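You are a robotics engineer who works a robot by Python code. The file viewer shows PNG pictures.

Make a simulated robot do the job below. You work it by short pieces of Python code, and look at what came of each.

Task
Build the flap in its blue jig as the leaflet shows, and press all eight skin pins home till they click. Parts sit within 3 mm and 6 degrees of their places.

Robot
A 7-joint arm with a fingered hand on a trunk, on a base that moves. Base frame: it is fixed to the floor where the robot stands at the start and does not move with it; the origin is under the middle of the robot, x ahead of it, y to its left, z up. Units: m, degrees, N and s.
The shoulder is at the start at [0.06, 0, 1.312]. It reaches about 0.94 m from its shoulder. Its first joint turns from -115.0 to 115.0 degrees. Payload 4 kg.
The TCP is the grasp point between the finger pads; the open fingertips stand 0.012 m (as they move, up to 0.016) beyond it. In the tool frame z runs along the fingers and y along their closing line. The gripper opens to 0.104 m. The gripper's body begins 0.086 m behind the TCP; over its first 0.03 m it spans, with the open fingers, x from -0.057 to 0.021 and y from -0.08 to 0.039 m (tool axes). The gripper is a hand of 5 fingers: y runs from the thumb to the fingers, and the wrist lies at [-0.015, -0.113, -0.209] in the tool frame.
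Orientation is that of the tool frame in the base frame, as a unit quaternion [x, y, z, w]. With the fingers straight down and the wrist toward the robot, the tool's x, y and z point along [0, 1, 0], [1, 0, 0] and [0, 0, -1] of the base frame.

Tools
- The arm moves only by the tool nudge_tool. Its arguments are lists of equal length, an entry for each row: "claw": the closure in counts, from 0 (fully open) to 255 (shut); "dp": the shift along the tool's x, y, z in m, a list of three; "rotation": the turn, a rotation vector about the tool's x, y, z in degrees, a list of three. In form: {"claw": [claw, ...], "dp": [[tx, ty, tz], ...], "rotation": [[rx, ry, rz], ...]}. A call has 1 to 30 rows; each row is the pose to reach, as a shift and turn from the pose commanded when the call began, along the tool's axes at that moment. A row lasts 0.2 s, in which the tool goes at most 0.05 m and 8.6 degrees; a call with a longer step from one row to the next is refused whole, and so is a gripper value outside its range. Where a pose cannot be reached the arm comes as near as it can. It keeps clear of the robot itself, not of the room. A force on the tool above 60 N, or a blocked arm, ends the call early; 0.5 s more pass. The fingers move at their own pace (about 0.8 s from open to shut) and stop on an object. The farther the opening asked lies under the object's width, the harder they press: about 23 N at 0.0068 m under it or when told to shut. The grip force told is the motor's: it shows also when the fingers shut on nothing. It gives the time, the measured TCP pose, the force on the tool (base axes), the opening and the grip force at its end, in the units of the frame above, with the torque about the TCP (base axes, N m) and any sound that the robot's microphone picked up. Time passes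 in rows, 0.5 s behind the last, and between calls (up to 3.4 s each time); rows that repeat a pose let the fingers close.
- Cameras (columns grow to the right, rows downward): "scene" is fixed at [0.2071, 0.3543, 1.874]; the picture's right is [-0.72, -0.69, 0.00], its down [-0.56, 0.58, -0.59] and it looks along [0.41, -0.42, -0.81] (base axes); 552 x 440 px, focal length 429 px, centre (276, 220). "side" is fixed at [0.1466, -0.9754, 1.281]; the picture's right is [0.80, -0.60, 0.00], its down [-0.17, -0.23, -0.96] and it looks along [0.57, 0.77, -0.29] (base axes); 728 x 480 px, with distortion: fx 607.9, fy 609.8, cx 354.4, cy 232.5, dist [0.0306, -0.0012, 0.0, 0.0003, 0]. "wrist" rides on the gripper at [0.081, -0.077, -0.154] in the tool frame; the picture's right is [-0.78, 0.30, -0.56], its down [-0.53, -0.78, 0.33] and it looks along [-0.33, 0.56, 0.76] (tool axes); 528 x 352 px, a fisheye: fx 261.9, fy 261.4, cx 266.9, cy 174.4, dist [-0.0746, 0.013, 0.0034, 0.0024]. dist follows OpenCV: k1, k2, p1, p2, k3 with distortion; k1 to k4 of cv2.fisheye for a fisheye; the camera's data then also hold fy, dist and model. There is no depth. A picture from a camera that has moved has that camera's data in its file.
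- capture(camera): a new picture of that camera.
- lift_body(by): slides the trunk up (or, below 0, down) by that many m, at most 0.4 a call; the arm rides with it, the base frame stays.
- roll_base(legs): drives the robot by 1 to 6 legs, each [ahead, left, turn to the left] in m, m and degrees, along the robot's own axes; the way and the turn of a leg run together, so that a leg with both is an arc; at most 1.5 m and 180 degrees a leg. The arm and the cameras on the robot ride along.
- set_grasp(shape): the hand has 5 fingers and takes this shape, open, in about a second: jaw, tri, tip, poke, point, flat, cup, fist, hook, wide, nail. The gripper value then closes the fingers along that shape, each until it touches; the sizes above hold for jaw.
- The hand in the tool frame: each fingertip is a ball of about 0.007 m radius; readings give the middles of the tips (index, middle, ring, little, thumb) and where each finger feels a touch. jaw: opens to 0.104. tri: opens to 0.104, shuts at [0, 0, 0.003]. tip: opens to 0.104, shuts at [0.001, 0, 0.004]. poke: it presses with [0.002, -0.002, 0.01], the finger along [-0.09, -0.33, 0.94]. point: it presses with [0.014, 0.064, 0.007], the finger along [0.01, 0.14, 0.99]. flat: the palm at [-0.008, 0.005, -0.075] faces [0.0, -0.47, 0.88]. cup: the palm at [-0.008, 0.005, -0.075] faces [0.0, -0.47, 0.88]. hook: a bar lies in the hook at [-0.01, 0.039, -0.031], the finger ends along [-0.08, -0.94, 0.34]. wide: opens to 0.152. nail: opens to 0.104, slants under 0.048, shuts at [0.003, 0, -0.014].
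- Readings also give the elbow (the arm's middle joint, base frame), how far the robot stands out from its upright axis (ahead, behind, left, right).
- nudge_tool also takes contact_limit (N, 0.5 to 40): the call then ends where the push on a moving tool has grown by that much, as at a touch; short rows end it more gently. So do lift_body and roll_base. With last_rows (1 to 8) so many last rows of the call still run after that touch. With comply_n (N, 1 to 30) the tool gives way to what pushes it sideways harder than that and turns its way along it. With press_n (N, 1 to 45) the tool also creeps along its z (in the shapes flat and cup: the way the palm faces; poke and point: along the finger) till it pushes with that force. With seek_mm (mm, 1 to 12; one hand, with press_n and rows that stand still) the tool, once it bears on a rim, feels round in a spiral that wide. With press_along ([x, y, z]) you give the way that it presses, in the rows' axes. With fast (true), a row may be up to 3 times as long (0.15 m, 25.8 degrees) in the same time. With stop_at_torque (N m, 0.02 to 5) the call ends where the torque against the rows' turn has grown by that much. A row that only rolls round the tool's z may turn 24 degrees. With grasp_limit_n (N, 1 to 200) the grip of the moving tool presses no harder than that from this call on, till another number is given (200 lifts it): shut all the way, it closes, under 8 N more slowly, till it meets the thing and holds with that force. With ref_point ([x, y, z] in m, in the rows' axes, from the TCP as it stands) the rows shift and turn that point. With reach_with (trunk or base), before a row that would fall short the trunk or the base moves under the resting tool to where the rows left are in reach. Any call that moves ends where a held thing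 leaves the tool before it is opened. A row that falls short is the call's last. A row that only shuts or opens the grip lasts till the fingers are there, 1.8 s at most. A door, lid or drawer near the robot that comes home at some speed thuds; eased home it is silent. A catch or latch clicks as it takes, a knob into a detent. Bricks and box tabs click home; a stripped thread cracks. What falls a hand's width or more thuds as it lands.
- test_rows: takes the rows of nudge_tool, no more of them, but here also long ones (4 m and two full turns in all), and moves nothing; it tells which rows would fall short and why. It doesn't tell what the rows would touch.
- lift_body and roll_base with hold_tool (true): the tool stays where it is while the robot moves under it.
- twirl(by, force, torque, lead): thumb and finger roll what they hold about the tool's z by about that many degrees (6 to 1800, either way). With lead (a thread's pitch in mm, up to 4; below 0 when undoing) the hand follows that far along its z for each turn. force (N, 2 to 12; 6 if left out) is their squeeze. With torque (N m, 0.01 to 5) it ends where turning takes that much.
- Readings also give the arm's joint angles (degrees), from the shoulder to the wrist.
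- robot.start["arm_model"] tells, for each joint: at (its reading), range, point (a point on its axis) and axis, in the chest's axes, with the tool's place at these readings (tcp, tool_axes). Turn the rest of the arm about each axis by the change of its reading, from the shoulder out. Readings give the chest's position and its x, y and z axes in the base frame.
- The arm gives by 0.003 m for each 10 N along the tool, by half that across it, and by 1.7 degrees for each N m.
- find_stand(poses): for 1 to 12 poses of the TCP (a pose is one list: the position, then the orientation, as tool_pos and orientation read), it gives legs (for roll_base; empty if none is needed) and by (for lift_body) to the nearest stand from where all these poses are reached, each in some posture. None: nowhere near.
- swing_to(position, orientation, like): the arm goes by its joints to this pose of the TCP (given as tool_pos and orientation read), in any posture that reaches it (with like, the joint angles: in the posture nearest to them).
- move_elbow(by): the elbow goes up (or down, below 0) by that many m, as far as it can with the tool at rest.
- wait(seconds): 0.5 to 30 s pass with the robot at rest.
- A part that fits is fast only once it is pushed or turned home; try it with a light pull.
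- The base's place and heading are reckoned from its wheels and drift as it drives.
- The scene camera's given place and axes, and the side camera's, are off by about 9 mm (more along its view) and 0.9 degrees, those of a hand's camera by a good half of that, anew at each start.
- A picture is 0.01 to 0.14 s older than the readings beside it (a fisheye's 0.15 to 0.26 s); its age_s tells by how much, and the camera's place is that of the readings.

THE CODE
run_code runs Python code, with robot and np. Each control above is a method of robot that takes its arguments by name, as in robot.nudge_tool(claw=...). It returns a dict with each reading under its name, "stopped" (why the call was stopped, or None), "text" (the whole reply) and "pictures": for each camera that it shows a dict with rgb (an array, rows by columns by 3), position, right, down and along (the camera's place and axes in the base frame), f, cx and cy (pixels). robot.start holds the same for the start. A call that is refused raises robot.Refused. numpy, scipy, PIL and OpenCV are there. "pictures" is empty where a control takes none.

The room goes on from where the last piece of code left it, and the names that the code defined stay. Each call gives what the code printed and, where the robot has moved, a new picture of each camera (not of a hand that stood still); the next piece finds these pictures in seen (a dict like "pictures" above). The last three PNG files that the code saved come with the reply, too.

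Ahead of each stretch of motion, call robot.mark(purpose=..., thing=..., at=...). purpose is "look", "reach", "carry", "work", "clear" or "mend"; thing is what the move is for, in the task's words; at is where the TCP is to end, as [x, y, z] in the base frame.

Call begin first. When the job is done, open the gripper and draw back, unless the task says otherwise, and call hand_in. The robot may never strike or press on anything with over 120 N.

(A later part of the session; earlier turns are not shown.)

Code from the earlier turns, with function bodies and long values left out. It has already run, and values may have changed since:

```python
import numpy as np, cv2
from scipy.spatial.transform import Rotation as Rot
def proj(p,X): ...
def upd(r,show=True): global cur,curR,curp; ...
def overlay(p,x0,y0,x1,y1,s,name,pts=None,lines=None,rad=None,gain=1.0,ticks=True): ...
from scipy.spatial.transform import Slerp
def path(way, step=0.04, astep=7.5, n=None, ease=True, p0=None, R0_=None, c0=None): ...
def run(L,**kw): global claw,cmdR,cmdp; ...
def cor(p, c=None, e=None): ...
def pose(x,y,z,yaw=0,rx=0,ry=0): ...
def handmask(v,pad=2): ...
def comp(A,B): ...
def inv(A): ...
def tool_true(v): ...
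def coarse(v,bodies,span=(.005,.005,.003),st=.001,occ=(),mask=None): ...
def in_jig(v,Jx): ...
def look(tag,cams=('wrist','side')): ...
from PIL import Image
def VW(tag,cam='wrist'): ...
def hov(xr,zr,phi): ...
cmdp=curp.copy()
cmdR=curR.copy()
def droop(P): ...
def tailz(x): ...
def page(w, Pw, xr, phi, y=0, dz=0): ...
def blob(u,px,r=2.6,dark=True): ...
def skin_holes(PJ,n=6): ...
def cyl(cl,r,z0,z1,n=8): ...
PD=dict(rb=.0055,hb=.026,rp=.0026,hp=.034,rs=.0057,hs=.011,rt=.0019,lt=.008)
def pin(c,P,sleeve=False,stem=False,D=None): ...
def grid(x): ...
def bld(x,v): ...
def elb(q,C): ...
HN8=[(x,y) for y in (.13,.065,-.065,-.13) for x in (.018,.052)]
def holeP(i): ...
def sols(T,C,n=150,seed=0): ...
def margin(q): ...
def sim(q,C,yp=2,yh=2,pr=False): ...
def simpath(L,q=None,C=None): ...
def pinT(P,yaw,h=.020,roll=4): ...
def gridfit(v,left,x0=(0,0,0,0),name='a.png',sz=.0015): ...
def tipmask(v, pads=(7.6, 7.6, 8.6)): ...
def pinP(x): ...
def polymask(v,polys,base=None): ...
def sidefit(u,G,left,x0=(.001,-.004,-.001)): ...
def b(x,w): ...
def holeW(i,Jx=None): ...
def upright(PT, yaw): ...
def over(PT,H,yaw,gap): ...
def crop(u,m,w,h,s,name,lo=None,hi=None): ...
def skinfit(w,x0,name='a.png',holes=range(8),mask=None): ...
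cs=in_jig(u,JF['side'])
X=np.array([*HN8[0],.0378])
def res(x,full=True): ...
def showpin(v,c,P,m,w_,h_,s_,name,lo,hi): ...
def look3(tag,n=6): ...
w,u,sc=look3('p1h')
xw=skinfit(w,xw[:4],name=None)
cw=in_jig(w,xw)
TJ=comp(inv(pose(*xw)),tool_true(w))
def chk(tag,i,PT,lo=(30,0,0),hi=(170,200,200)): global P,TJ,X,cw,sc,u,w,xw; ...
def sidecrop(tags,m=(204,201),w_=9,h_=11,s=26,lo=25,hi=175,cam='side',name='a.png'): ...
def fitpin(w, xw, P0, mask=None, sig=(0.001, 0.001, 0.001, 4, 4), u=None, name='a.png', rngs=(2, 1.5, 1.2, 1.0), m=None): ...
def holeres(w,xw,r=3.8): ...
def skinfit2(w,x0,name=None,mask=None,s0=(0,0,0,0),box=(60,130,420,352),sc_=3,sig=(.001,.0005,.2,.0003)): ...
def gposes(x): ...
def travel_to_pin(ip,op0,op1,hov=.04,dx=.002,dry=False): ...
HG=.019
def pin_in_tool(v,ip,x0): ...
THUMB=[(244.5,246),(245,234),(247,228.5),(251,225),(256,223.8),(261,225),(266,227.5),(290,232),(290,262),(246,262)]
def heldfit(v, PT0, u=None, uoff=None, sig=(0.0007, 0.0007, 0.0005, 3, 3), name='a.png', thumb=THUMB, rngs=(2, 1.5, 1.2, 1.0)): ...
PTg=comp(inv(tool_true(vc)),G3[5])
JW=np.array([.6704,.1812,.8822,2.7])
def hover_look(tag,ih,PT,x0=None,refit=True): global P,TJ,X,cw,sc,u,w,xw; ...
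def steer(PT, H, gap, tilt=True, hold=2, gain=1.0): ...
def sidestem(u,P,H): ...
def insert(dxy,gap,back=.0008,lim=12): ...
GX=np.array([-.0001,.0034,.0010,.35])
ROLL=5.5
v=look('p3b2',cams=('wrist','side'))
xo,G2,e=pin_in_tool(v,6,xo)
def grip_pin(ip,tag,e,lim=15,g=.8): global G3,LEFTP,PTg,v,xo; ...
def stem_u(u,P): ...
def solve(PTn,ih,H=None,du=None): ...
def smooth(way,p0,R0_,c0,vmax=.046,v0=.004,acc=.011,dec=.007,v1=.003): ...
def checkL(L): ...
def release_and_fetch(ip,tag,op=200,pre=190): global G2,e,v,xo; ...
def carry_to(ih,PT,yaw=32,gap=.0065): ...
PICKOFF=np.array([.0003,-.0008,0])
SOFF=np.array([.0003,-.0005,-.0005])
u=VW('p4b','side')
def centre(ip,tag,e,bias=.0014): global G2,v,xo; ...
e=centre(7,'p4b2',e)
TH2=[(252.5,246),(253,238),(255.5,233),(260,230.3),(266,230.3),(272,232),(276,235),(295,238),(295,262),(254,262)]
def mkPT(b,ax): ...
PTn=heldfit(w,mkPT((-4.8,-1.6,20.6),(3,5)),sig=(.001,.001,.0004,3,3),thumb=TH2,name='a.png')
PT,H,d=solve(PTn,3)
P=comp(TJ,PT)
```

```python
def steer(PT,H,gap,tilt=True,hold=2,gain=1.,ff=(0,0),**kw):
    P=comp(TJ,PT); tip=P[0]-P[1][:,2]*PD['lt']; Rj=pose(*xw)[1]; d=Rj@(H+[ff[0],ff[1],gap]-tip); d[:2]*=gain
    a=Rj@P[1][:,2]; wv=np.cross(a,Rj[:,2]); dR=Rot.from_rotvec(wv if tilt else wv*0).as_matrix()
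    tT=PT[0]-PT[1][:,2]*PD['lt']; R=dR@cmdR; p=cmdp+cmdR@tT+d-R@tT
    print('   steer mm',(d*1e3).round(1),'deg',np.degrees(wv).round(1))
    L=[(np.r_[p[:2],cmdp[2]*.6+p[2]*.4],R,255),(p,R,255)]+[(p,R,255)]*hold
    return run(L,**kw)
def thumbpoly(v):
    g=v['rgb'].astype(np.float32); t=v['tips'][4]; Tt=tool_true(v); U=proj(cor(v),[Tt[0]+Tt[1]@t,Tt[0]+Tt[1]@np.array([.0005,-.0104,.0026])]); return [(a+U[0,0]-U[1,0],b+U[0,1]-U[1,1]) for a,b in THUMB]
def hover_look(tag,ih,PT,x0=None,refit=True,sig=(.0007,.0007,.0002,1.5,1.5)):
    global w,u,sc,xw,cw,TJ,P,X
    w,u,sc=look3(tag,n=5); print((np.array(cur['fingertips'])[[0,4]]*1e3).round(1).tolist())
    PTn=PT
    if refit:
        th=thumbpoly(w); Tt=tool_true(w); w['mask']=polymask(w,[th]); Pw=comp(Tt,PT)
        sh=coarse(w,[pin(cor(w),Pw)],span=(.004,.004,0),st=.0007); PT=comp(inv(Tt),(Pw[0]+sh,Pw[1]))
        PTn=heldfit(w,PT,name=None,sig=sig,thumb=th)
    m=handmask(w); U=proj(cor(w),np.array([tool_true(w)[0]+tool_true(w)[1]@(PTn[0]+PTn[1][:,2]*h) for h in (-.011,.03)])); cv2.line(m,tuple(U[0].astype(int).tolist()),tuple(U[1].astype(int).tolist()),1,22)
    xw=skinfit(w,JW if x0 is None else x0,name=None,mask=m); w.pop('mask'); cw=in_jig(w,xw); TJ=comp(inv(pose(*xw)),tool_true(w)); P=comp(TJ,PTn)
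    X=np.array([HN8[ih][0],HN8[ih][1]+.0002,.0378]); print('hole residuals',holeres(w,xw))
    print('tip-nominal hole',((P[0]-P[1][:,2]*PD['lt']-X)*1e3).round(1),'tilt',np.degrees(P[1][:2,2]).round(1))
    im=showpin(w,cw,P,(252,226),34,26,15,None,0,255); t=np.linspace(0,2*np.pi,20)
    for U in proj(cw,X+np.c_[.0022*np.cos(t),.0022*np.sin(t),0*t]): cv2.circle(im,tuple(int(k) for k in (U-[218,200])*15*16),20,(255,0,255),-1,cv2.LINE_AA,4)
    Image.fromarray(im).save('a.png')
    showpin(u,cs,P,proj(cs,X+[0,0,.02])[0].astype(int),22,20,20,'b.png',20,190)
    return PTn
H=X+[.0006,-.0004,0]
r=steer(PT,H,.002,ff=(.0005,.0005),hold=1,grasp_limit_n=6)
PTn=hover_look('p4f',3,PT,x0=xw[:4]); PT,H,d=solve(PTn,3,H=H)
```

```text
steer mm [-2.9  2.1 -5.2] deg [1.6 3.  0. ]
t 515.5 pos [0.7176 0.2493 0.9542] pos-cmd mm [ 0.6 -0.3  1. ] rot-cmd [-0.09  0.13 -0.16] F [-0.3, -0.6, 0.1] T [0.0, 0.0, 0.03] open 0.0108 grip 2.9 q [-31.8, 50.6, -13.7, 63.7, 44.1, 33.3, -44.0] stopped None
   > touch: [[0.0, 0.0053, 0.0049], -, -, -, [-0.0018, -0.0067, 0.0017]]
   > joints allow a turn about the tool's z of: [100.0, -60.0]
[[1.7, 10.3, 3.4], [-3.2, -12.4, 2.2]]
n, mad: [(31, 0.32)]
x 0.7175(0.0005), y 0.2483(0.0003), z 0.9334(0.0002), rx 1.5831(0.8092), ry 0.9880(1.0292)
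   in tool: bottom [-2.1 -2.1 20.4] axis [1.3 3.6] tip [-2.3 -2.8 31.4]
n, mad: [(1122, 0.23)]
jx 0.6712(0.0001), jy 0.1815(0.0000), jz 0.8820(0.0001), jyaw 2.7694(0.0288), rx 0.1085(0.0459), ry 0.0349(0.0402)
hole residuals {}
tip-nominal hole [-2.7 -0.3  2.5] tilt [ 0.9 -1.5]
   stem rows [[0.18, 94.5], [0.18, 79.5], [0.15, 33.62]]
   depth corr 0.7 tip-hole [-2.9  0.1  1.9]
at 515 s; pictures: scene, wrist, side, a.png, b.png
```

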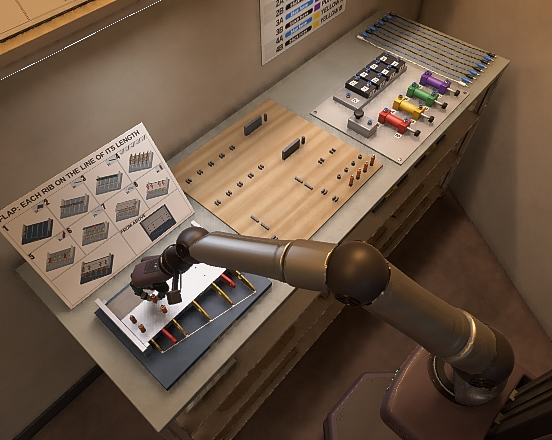

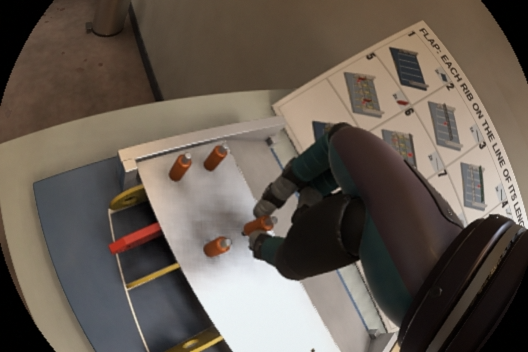

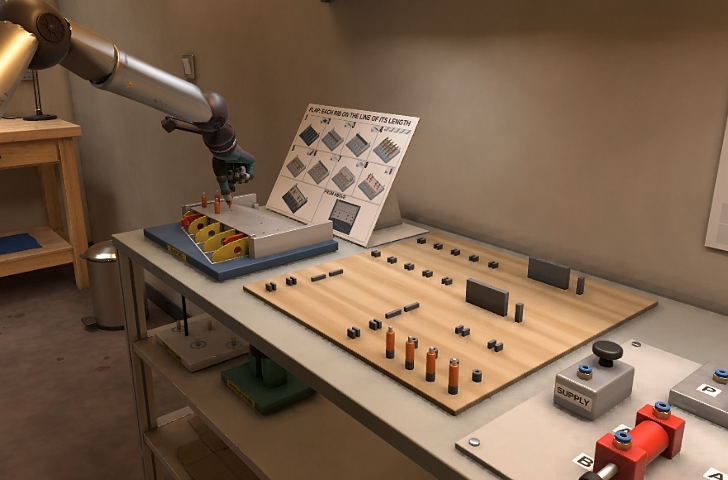

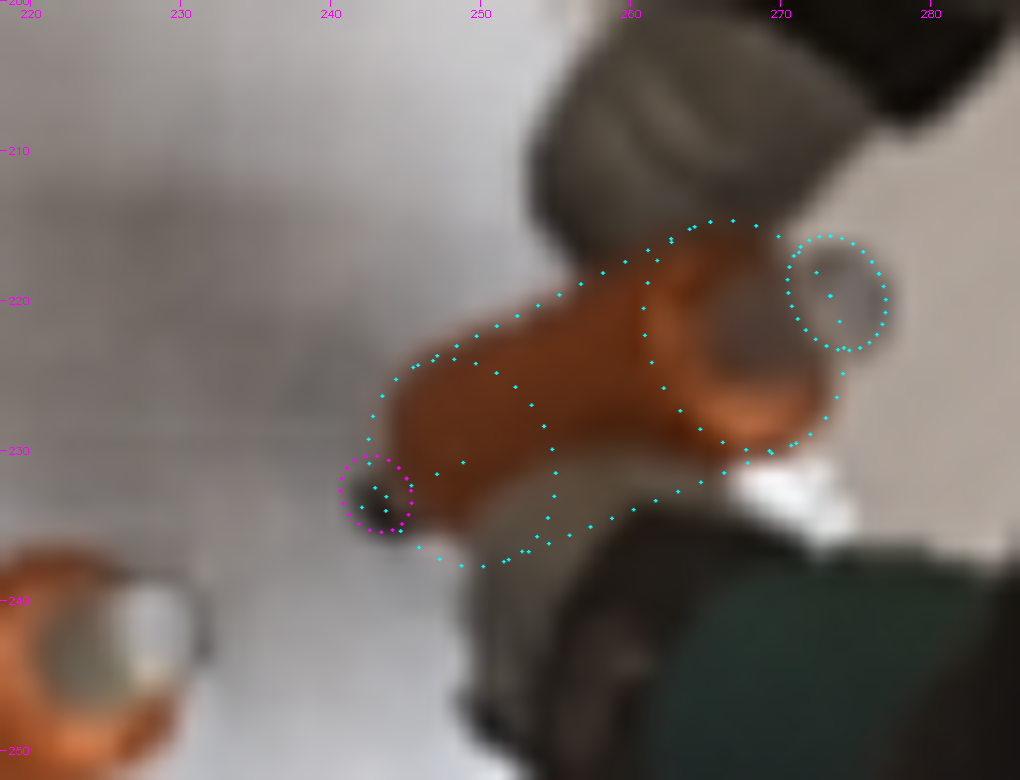

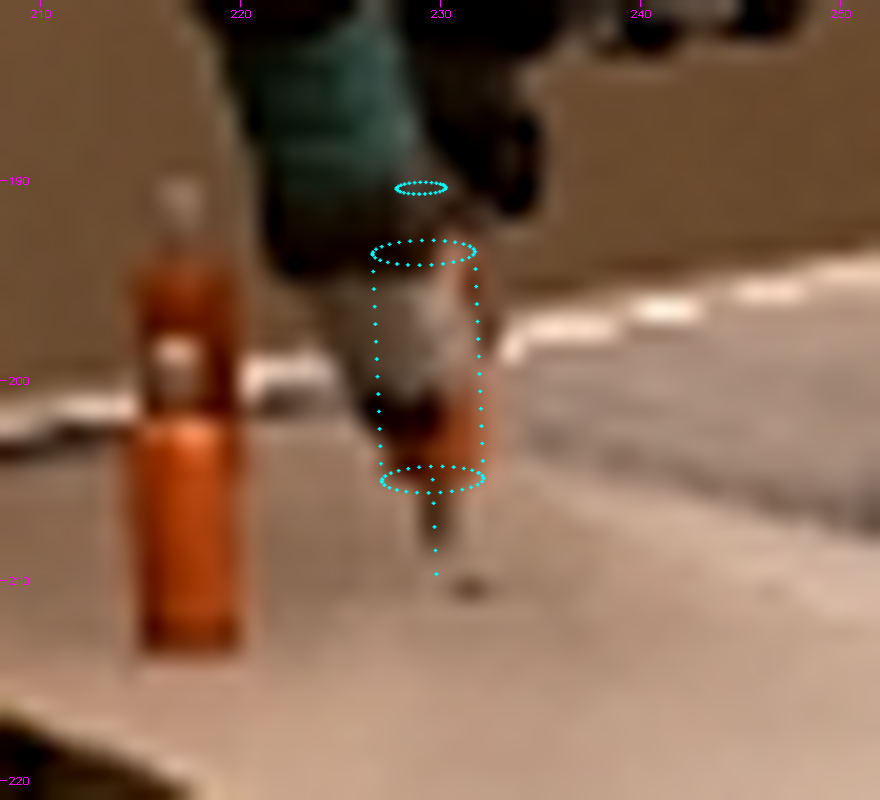

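```python
H=X+[.0008,-.0004,0]
r=steer(PT,H,.0015,tilt=False,hold=1)
PTn=hover_look('p4g',3,PT,x0=xw[:4]); PT,H,d=solve(PTn,3,H=H)
```

```text
steer mm [ 3.1  0.  -0.4] deg [-1.5 -0.9 -0. ]
t 516.2 pos [0.7215 0.2497 0.9542] pos-cmd mm [1.3 0.  1.3] rot-cmd [-0.09  0.13 -0.16] F [0.5, 0.0, 0.1] T [-0.01, 0.03, 0.0] open 0.0106 grip 2.9 q [-31.7, 51.0, -13.8, 62.9, 44.0, 33.7, -43.8] stopped None
   > touch: [[0.0004, 0.0041, 0.0039], -, -, -, [-0.0019, -0.0062, 0.0022]]
   > joints allow a turn about the tool's z of: [100.0, -60.0]
[[1.7, 10.3, 3.4], [-3.2, -12.4, 2.2]]
n, mad: [(32, 0.18)]
x 0.7213(0.0005), y 0.2477(0.0002), z 0.9329(0.0002), rx 2.3636(0.6904), ry 1.1069(1.0340)
   in tool: bottom [-2.  -1.6 21. ] axis [0.7 3.1] tip [-2.1 -2.2 32. ]
n, mad: [(1091, 0.23)]
jx 0.6716(0.0001), jy 0.1803(0.0000), jz 0.8817(0.0001), jyaw 2.7674(0.0286), rx 0.1299(0.0461), ry 0.1082(0.0395)
hole residuals {}
tip-nominal hole [0.7 0.4 2.3] tilt [ 0.9 -2.3]
   stem rows [[0.07, 66.25], [0.15, 63.75]]
   depth corr 0.5 tip-hole [0.1 0.8 1.9]
at 516 s; pictures: scene, wrist, side, a.png, b.png
```

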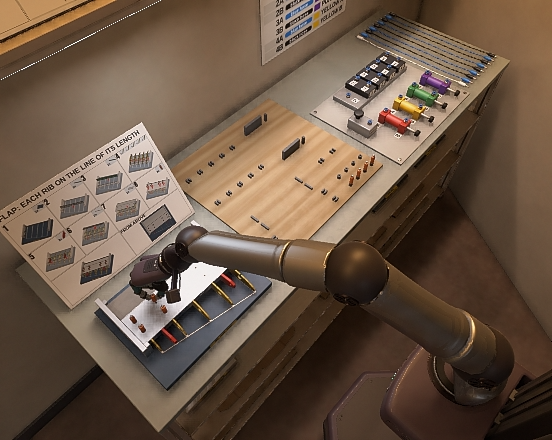

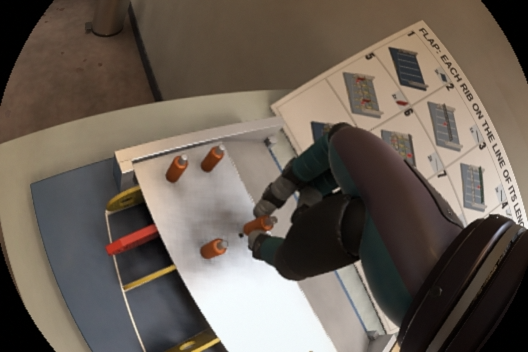

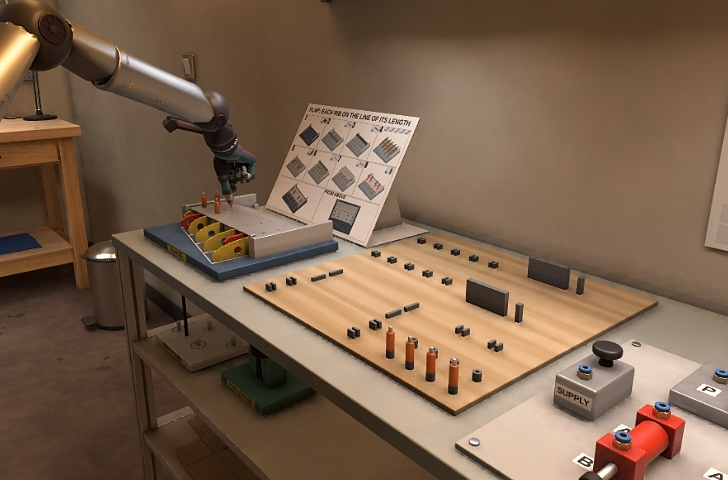

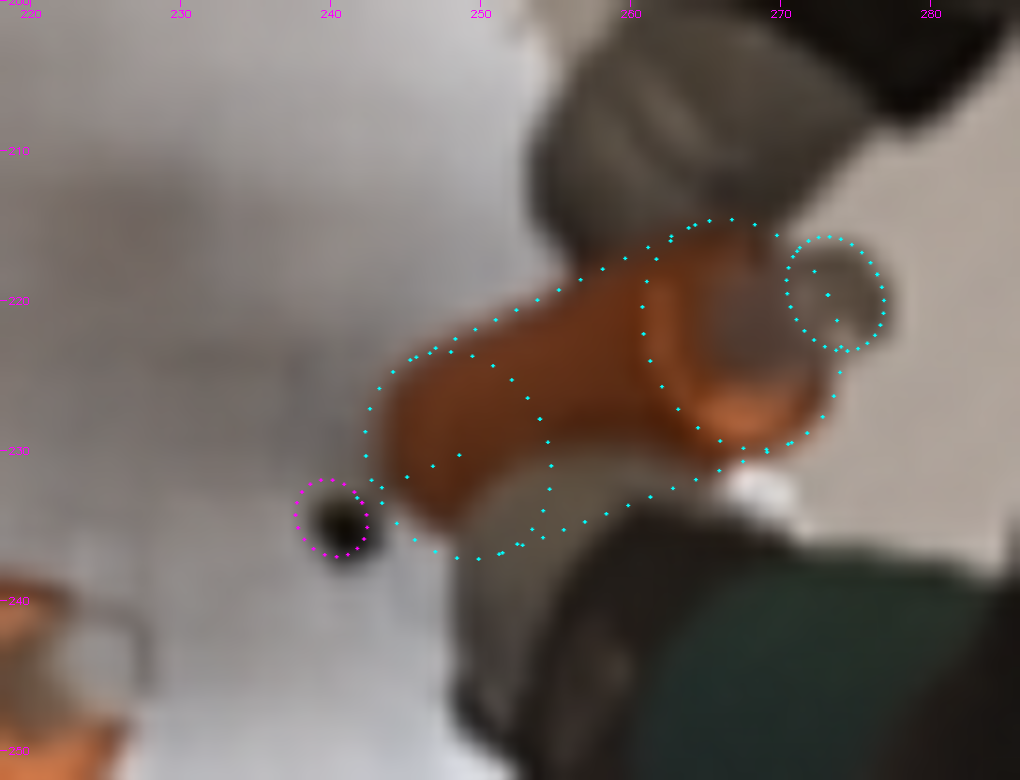

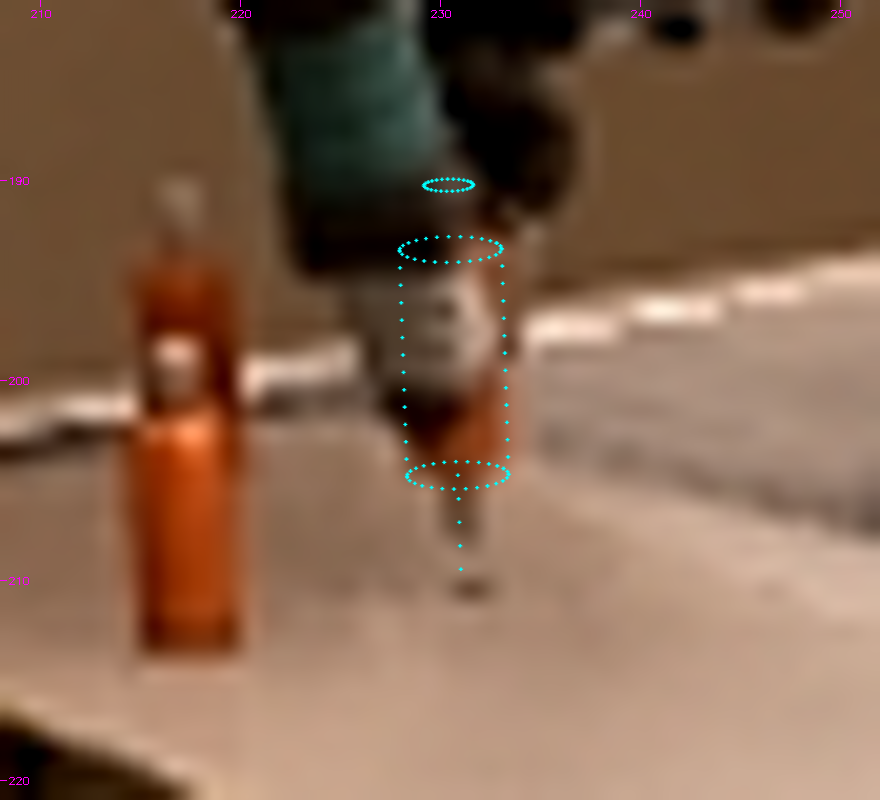

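```python
Rj=pose(*xw)[1]; p=cmdp+Rj@np.array([0,-.0006,0]); z0=curp[2]
robot.mark(purpose='work',thing='skin pin',at=[float(a) for a in np.r_[p[:2],z0-.0135]])
r=run([(p+[0,0,-.001*k],cmdR,255) for k in (.8,2.5,4.2,6,7.5)],contact_limit=2.5); print('down',(z0-curp[2])*1e3)
PTn=hover_look('p4h',3,PT,x0=xw[:4]); print(((P[0]-H)*1e3).round(1))
```

```text
t 517.7 pos [0.7209 0.2485 0.9467] pos-cmd mm [ 0.7 -0.6  1.3] rot-cmd [-0.13  0.03 -0.31] F [-0.2, -0.1, 1.7] T [0.0, 0.02, 0.01] open 0.0107 grip 2.9 q [-31.3, 51.5, -13.2, 63.2, 44.3, 32.9, -44.5] stopped None
   > touch: [[0.0003, 0.0054, 0.0028], -, -, -, [-0.0023, -0.0061, 0.0017]]
   > joints allow a turn about the tool's z of: [100.0, -60.0]
down 7.500000000000062
[[1.7, 10.3, 3.4], [-3.2, -12.4, 2.2]]
n, mad: [(30, 0.23)]
x 0.7216(0.0004), y 0.2466(0.0002), z 0.9249(0.0002), rx 1.9644(0.6854), ry 1.0487(0.8591)
   in tool: bottom [-3.  -0.8 21.4] axis [1.  3.3] tip [-3.2 -1.5 32.4]
n, mad: [(1093, 0.25)]
jx 0.6707(0.0001), jy 0.1802(0.0000), jz 0.8810(0.0001), jyaw 2.7937(0.0289), rx 0.1104(0.0454), ry 0.1176(0.0394)
hole residuals {}
tip-nominal hole [ 1.9 -0.9 -4.9] tilt [ 0.8 -1.9]
[ 1.2 -0.9  6.1]
at 518 s; pictures: scene, wrist, side, a.png, b.png
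```

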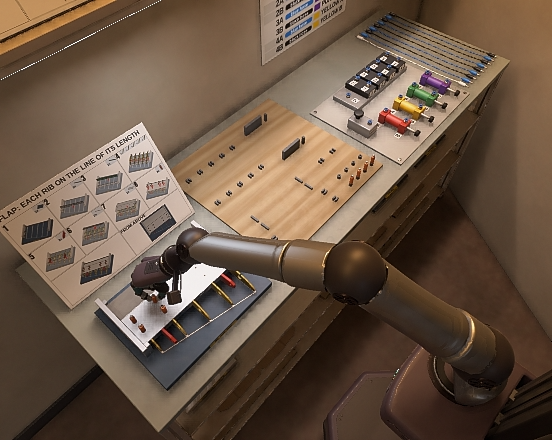

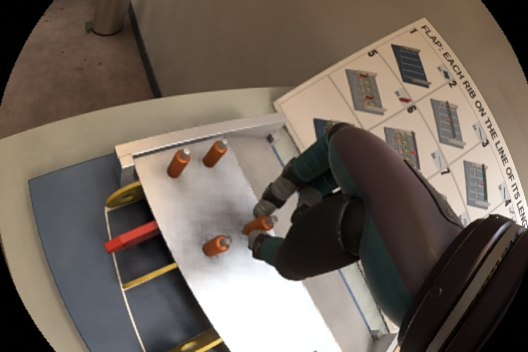

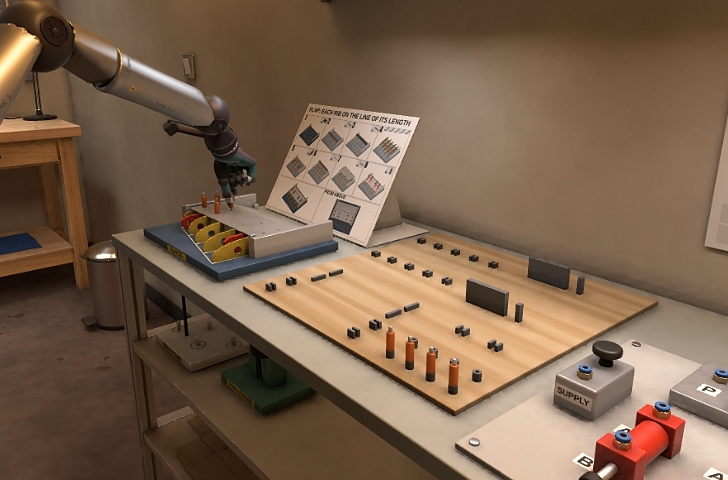

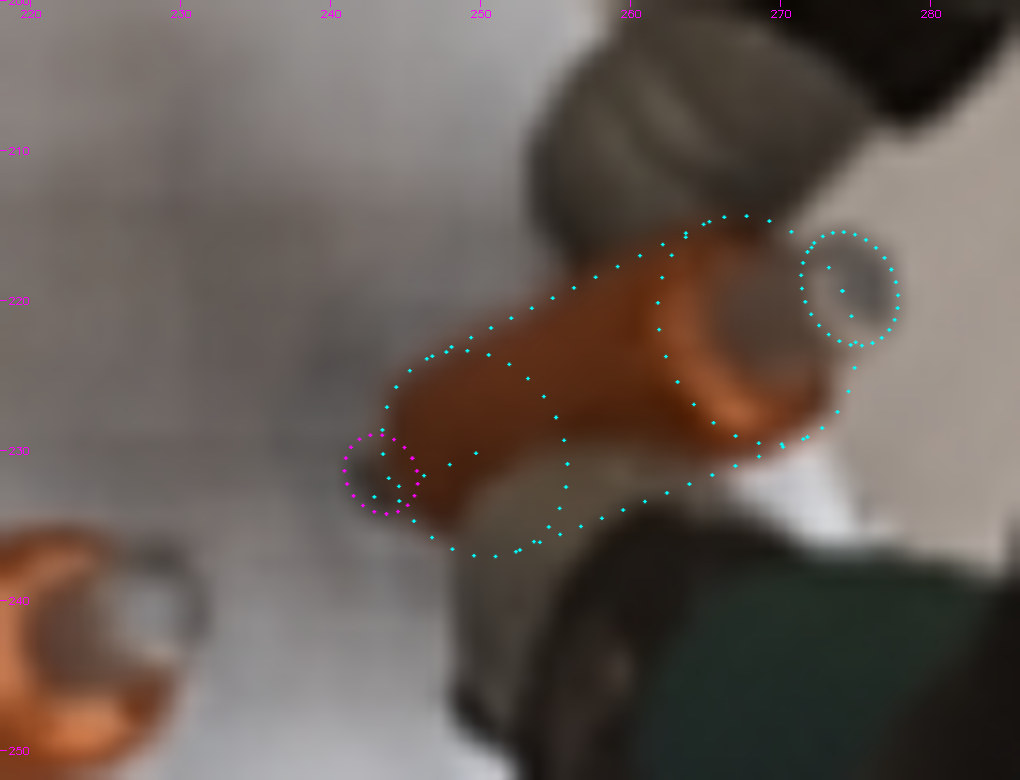

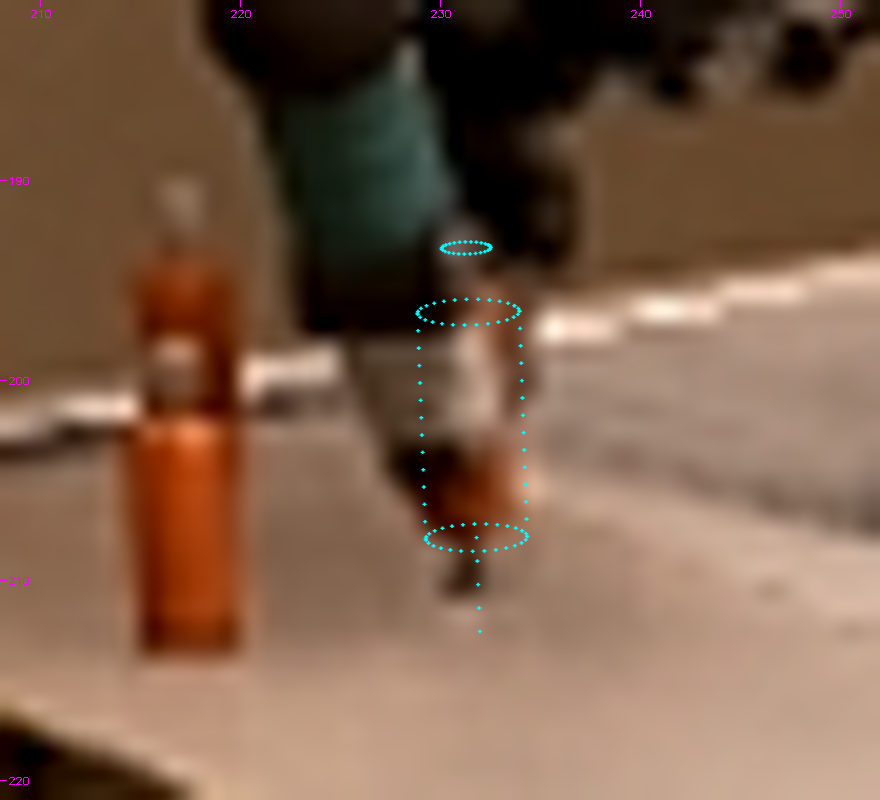

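```python
robot.mark(purpose='mend',thing='skin pin',at=[float(a) for a in curp])
p=cmdp+Rj@np.array([-.0003,.0003,-.0025])
r=run([(cmdp*.5+p*.5,cmdR,255),(p,cmdR,255),(p,cmdR,255)])
p2=cmdp+cmdR@np.array([-.0012,0,0])+[0,0,.002]
r=run([(cmdp,cmdR,222),(cmdp*.5+p2*.5,cmdR,206),(p2,cmdR,204)])
PTn=hover_look('p4i',3,(PTn[0]+[.0015,0,-.002],PTn[1]),x0=xw[:4],sig=(.001,.001,.0005,4,4)); print(((P[0]-H)*1e3).round(1))
```

```text
t 518.9 pos [0.7207 0.2489 0.9444] pos-cmd mm [ 0.8 -0.5  1.5] rot-cmd [-0.13  0.03 -0.31] F [-0.3, 0.6, 1.9] T [0.01, -0.01, -0.03] open 0.0082 grip 6.1 q [-31.2, 51.7, -13.0, 63.2, 44.3, 32.6, -44.7] stopped None
   > touch: [[-0.0001, 0.0052, 0.004], -, -, -, [-0.0041, -0.0058, 0.0036]]
   > joints allow a turn about the tool's z of: [100.0, -60.0]
t 520.3 pos [0.7211 0.2479 0.9451] pos-cmd mm [ 0.4 -0.6  0.3] rot-cmd [-0.19  0.19 -0.31] F [-0.6, 0.8, 0.4] T [-0.05, -0.02, 0.0] open 0.0217 grip 0.1 q [-31.1, 51.5, -13.0, 63.3, 44.3, 32.8, -44.7] stopped None
   > joints allow a turn about the tool's z of: [100.0, -60.0]
[[0.2, 17.8, 4.1], [-1.1, -18.3, 3.1]]
n, mad: [(38, 0.15)]
x 0.7221(0.0005), y 0.2476(0.0002), z 0.9260(0.0005), rx 4.2671(0.6550), ry 3.0728(1.2016)
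   in tool: bottom [-1.7 -1.5 19.5] axis [-2.1  3.4] tip [-1.3 -2.1 30.4]
n, mad: [(1128, 0.25)]
jx 0.6717(0.0001), jy 0.1814(0.0000), jz 0.8822(0.0001), jyaw 2.7913(0.0275), rx 0.0632(0.0429), ry 0.2158(0.0389)
hole residuals {}
tip-nominal hole [ 0.9 -0.7 -4.9] tilt [ 2.6 -4.3]
[ 0.6 -1.1  6.1]
at 520 s; pictures: scene, wrist, side, a.png, b.png
```

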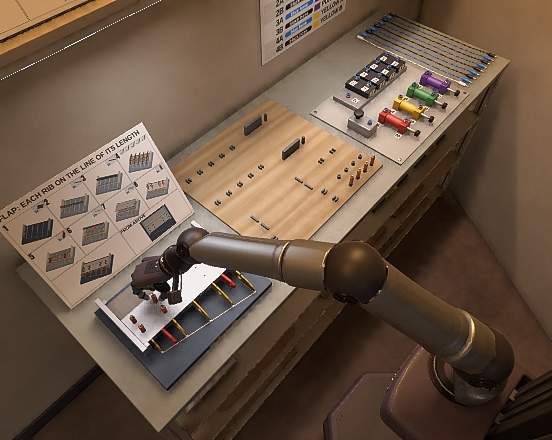

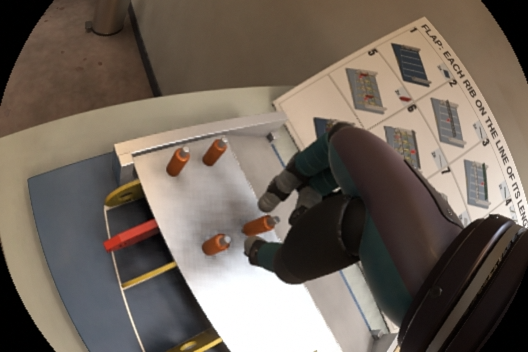

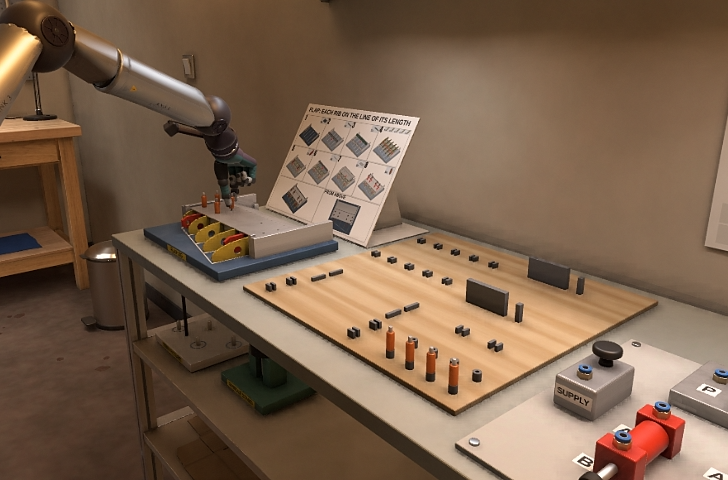

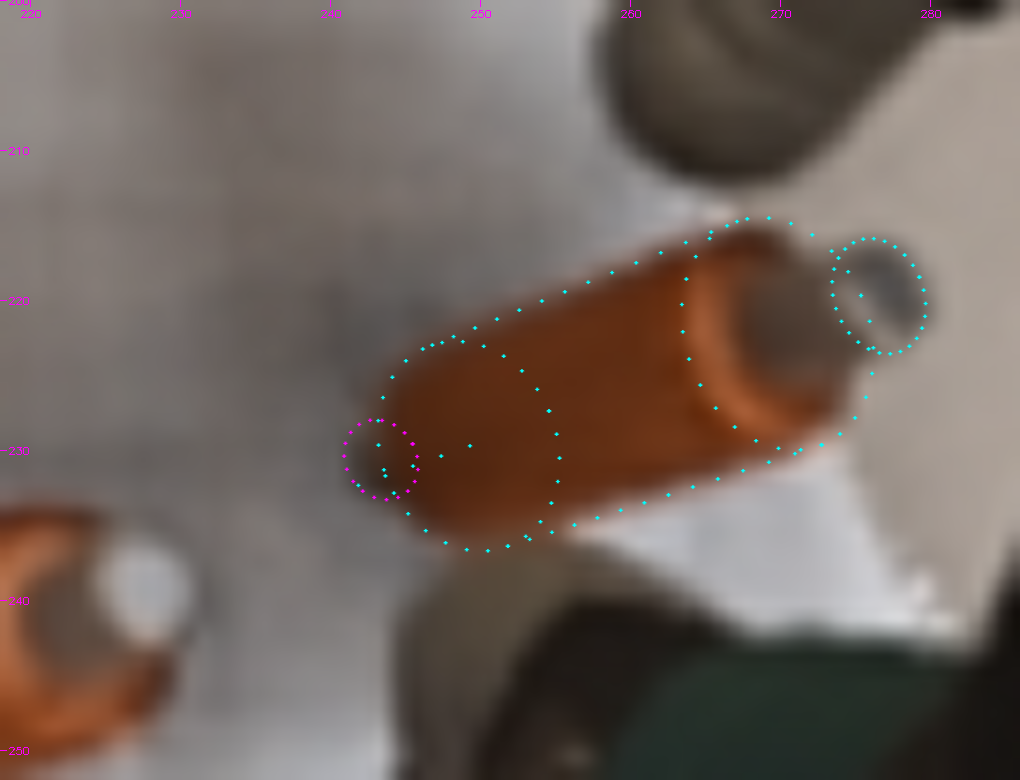

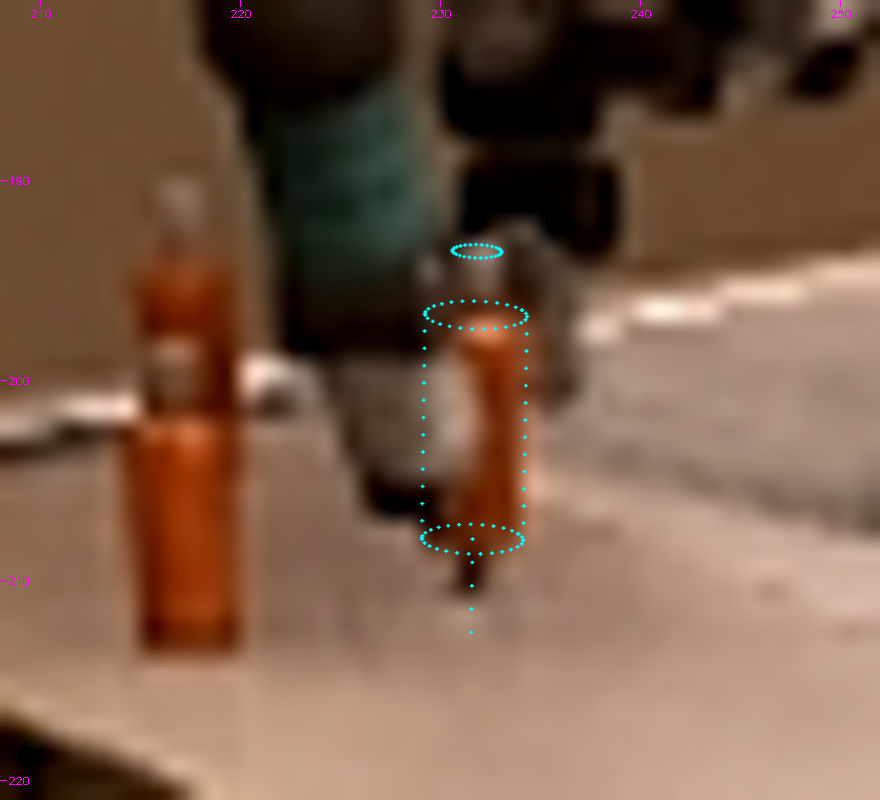

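```python
def at_tips(PT): a=PT[1][:,2]; return PT[0]+a*(.003-PT[0][2])/a[2]
e=at_tips(PTn); d=e-np.array([.0008,-.0003,.003]); p=cmdp+cmdR@d; print(d*1e3)
r=run([(p,cmdR,206),(p,cmdR,206)])
PTn=hover_look('p4j',3,(PTn[0]-d,PTn[1]),x0=xw[:4],sig=(.001,.001,.0002,3,3)); e=at_tips(PTn); print('at tips',e*1e3)
if abs(e[0]-.0008)<.0008:
    r=run([(p,cmdR,222),(p,cmdR,255),(p,cmdR,255)],grasp_limit_n=12)
    PTn=hover_look('p4k',3,PTn,x0=xw[:4],sig=(.001,.001,.0002,3,3)); print('at tips',at_tips(PTn)*1e3)
```

```text
[-3.0606 -0.1887 -0.    ]
t 521.0 pos [0.7234 0.2466 0.945 ] pos-cmd mm [0.8 0.5 0.4] rot-cmd [-0.19  0.19 -0.31] F [-0.4, 0.1, -0.8] T [0.01, 0.0, -0.05] open 0.0214 grip 0.1 q [-30.7, 51.7, -12.8, 63.0, 44.3, 32.9, -45.0] stopped None
   > joints allow a turn about the tool's z of: [100.0, -60.0]
[[-0.3, 16.3, 3.8], [-0.1, -18.3, 2.8]]
n, mad: [(41, 0.18)]
x 0.7232(0.0005), y 0.2465(0.0002), z 0.9247(0.0002), rx 4.1703(0.6274), ry 3.5796(1.1514)
   in tool: bottom [ 0.7 -1.1 19.4] axis [-2.3  3.7] tip [ 1.1 -1.8 30.4]
n, mad: [(1124, 0.22)]
jx 0.6728(0.0001), jy 0.1807(0.0000), jz 0.8811(0.0001), jyaw 2.6652(0.0275), rx 0.1069(0.0423), ry 0.1490(0.0383)
hole residuals {}
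tip-nominal hole [ 0.7 -0.9 -5.1] tilt [ 3.2 -4.2]
at tips [ 0.0093 -0.0032  3.    ]
t 522.7 pos [0.7232 0.2467 0.9452] pos-cmd mm [0.6 0.6 0.6] rot-cmd [-0.19  0.19 -0.31] F [0.8, -0.7, -0.2] T [-0.03, -0.01, 0.01] open 0.0147 grip 11.3 q [-30.7, 51.7, -12.8, 63.1, 44.3, 32.9, -45.0] stopped None
   > mean force: [-0.12, -0.06, -0.17]
   > touch: [[0.001, 0.0064, 0.0018], -, -, -, [0.0011, -0.0063, 0.002]]
   > joints allow a turn about the tool's z of: [100.0, -60.0]
[[1.3, 10.6, 2.9], [-0.3, -11.2, 1.9]]
n, mad: [(34, 0.17)]
x 0.7218(0.0005), y 0.2472(0.0002), z 0.9248(0.0002), rx 4.2716(0.6488), ry 3.6975(1.1636)
   in tool: bottom [ 2.  -1.7 19.5] axis [-2.4  3.7] tip [ 2.4 -2.4 30.4]
n, mad: [(1096, 0.22)]
jx 0.6722(0.0001), jy 0.1814(0.0000), jz 0.8810(0.0001), jyaw 2.6481(0.0275), rx 0.0812(0.0429), ry 0.0722(0.0368)
hole residuals {}
tip-nominal hole [-0.2 -0.9 -5. ] tilt [ 3.4 -4.4]
at tips [ 1.2707 -0.5979  3.    ]
at 523 s; pictures: scene, wrist, side, a.png, b.png
```

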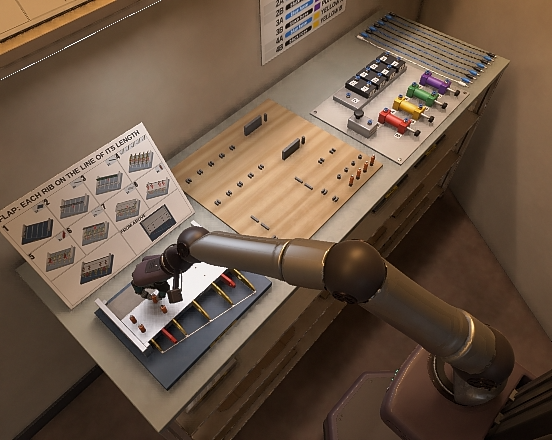

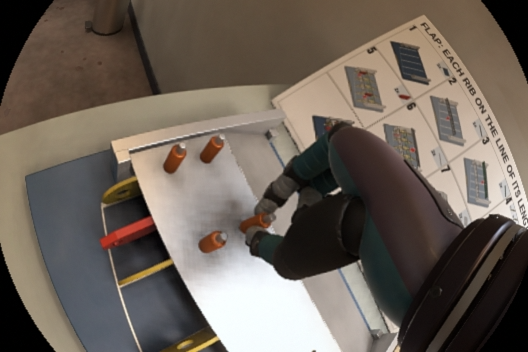

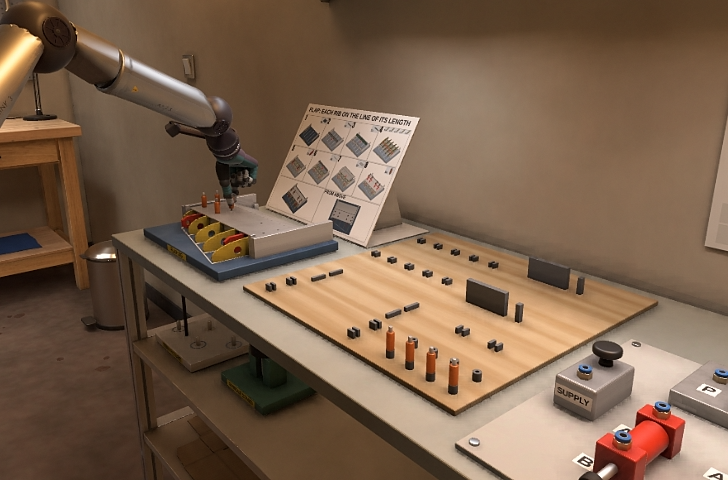

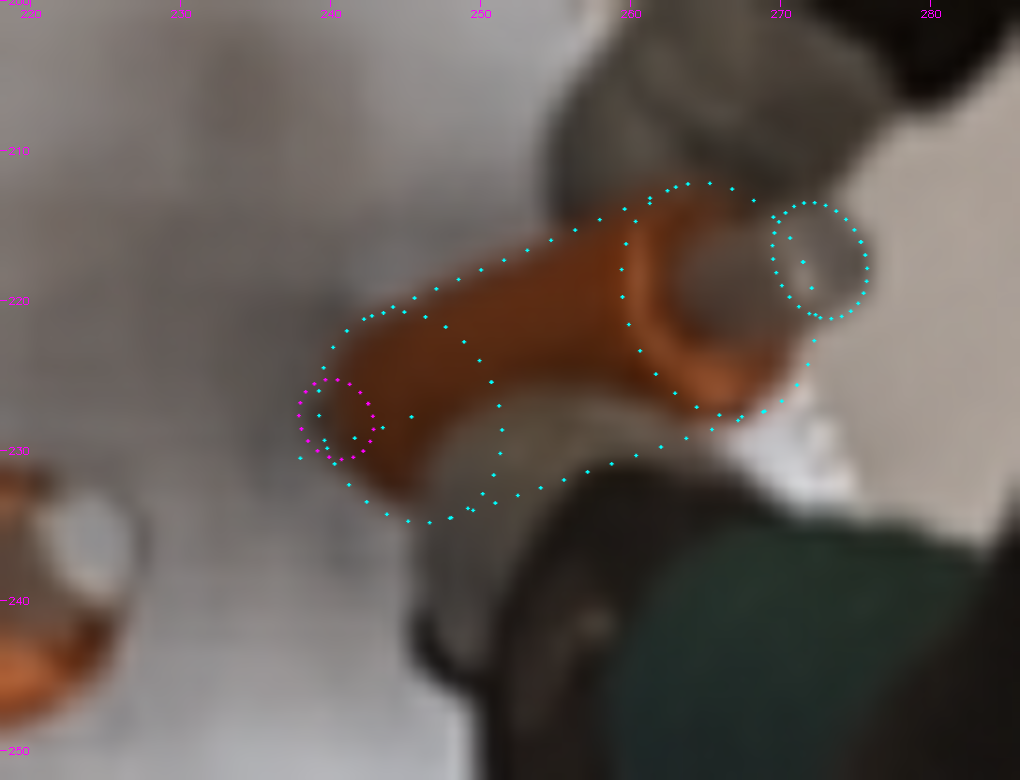

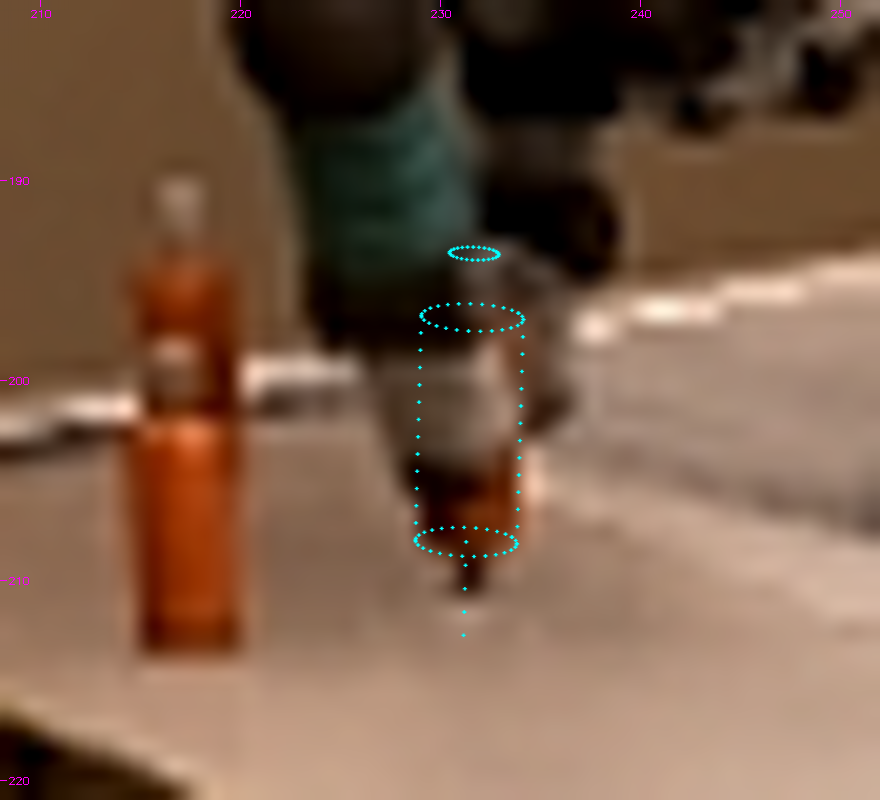

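```python
Rj=pose(*xw)[1]; a=Rj@P[1][:,2]; wv=np.cross(a,Rj[:,2]); piv=PTn[0]-PTn[1][:,2]*.008; c0=cmdp+cmdR@piv; z0=curp[2]
robot.mark(purpose='work',thing='skin pin',at=[float(a) for a in curp+[-.0015,.002,-.006]])
bx=-.0008*np.r_[np.cos(np.radians(30)),np.sin(np.radians(30)),0]; L=[]
for f,dz,b_ in ((.5,.0005,0),(1,.0015,0),(1,.004,.5),(1,.0065,1),(1,.009,1),(1,.0115,1)):
    R=Rot.from_rotvec(wv*f).as_matrix()@cmdR; L.append((c0-R@piv+[0,0,-dz]+bx*b_,R,255))
r=run(L,contact_limit=12,grasp_limit_n=14); print('down',(z0-curp[2])*1e3)
PTn=hover_look('p4l',3,PTn,x0=xw[:4],sig=(.001,.001,.0005,3,3))
```

```text
t 524.1 pos [0.7217 0.2473 0.9416] pos-cmd mm [ 1.6 -0.4  8.2] rot-cmd [ 0.34 -0.23 -0.34] F [-0.3, 0.5, 9.4] T [0.0, -0.03, 0.0] open 0.0125 grip 14.1 q [-34.2, 51.0, -15.2, 65.4, 41.7, 28.4, -44.2] stopped None
   > touch: [[0.0013, 0.0067, 0.003], -, -, -, [0.001, -0.0055, 0.0016]]
   > joints allow a turn about the tool's z of: [100.0, -60.0]
down 3.6000000000000476
[[1.7, 10.8, 2.9], [-0.1, -10.5, 1.4]]
n, mad: [(31, 0.13)]
x 0.7212(0.0005), y 0.2479(0.0002), z 0.9211(0.0005), rx -1.4657(0.6562), ry -0.6168(0.9409)
   in tool: bottom [ 0.9 -0.6 19.5] axis [-0.7  4.9] tip [ 1.  -1.5 30.5]
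n, mad: [(1164, 0.31)]
jx 0.6705(0.0001), jy 0.1805(0.0000), jz 0.8806(0.0001), jyaw 2.7036(0.0255), rx 0.1771(0.0401), ry 0.1828(0.0370)
hole residuals {}
tip-nominal hole [ 1.8 -0.5 -8.3] tilt [-0.7  1.7]
at 524 s; pictures: scene, wrist, side, a.png, b.png
```

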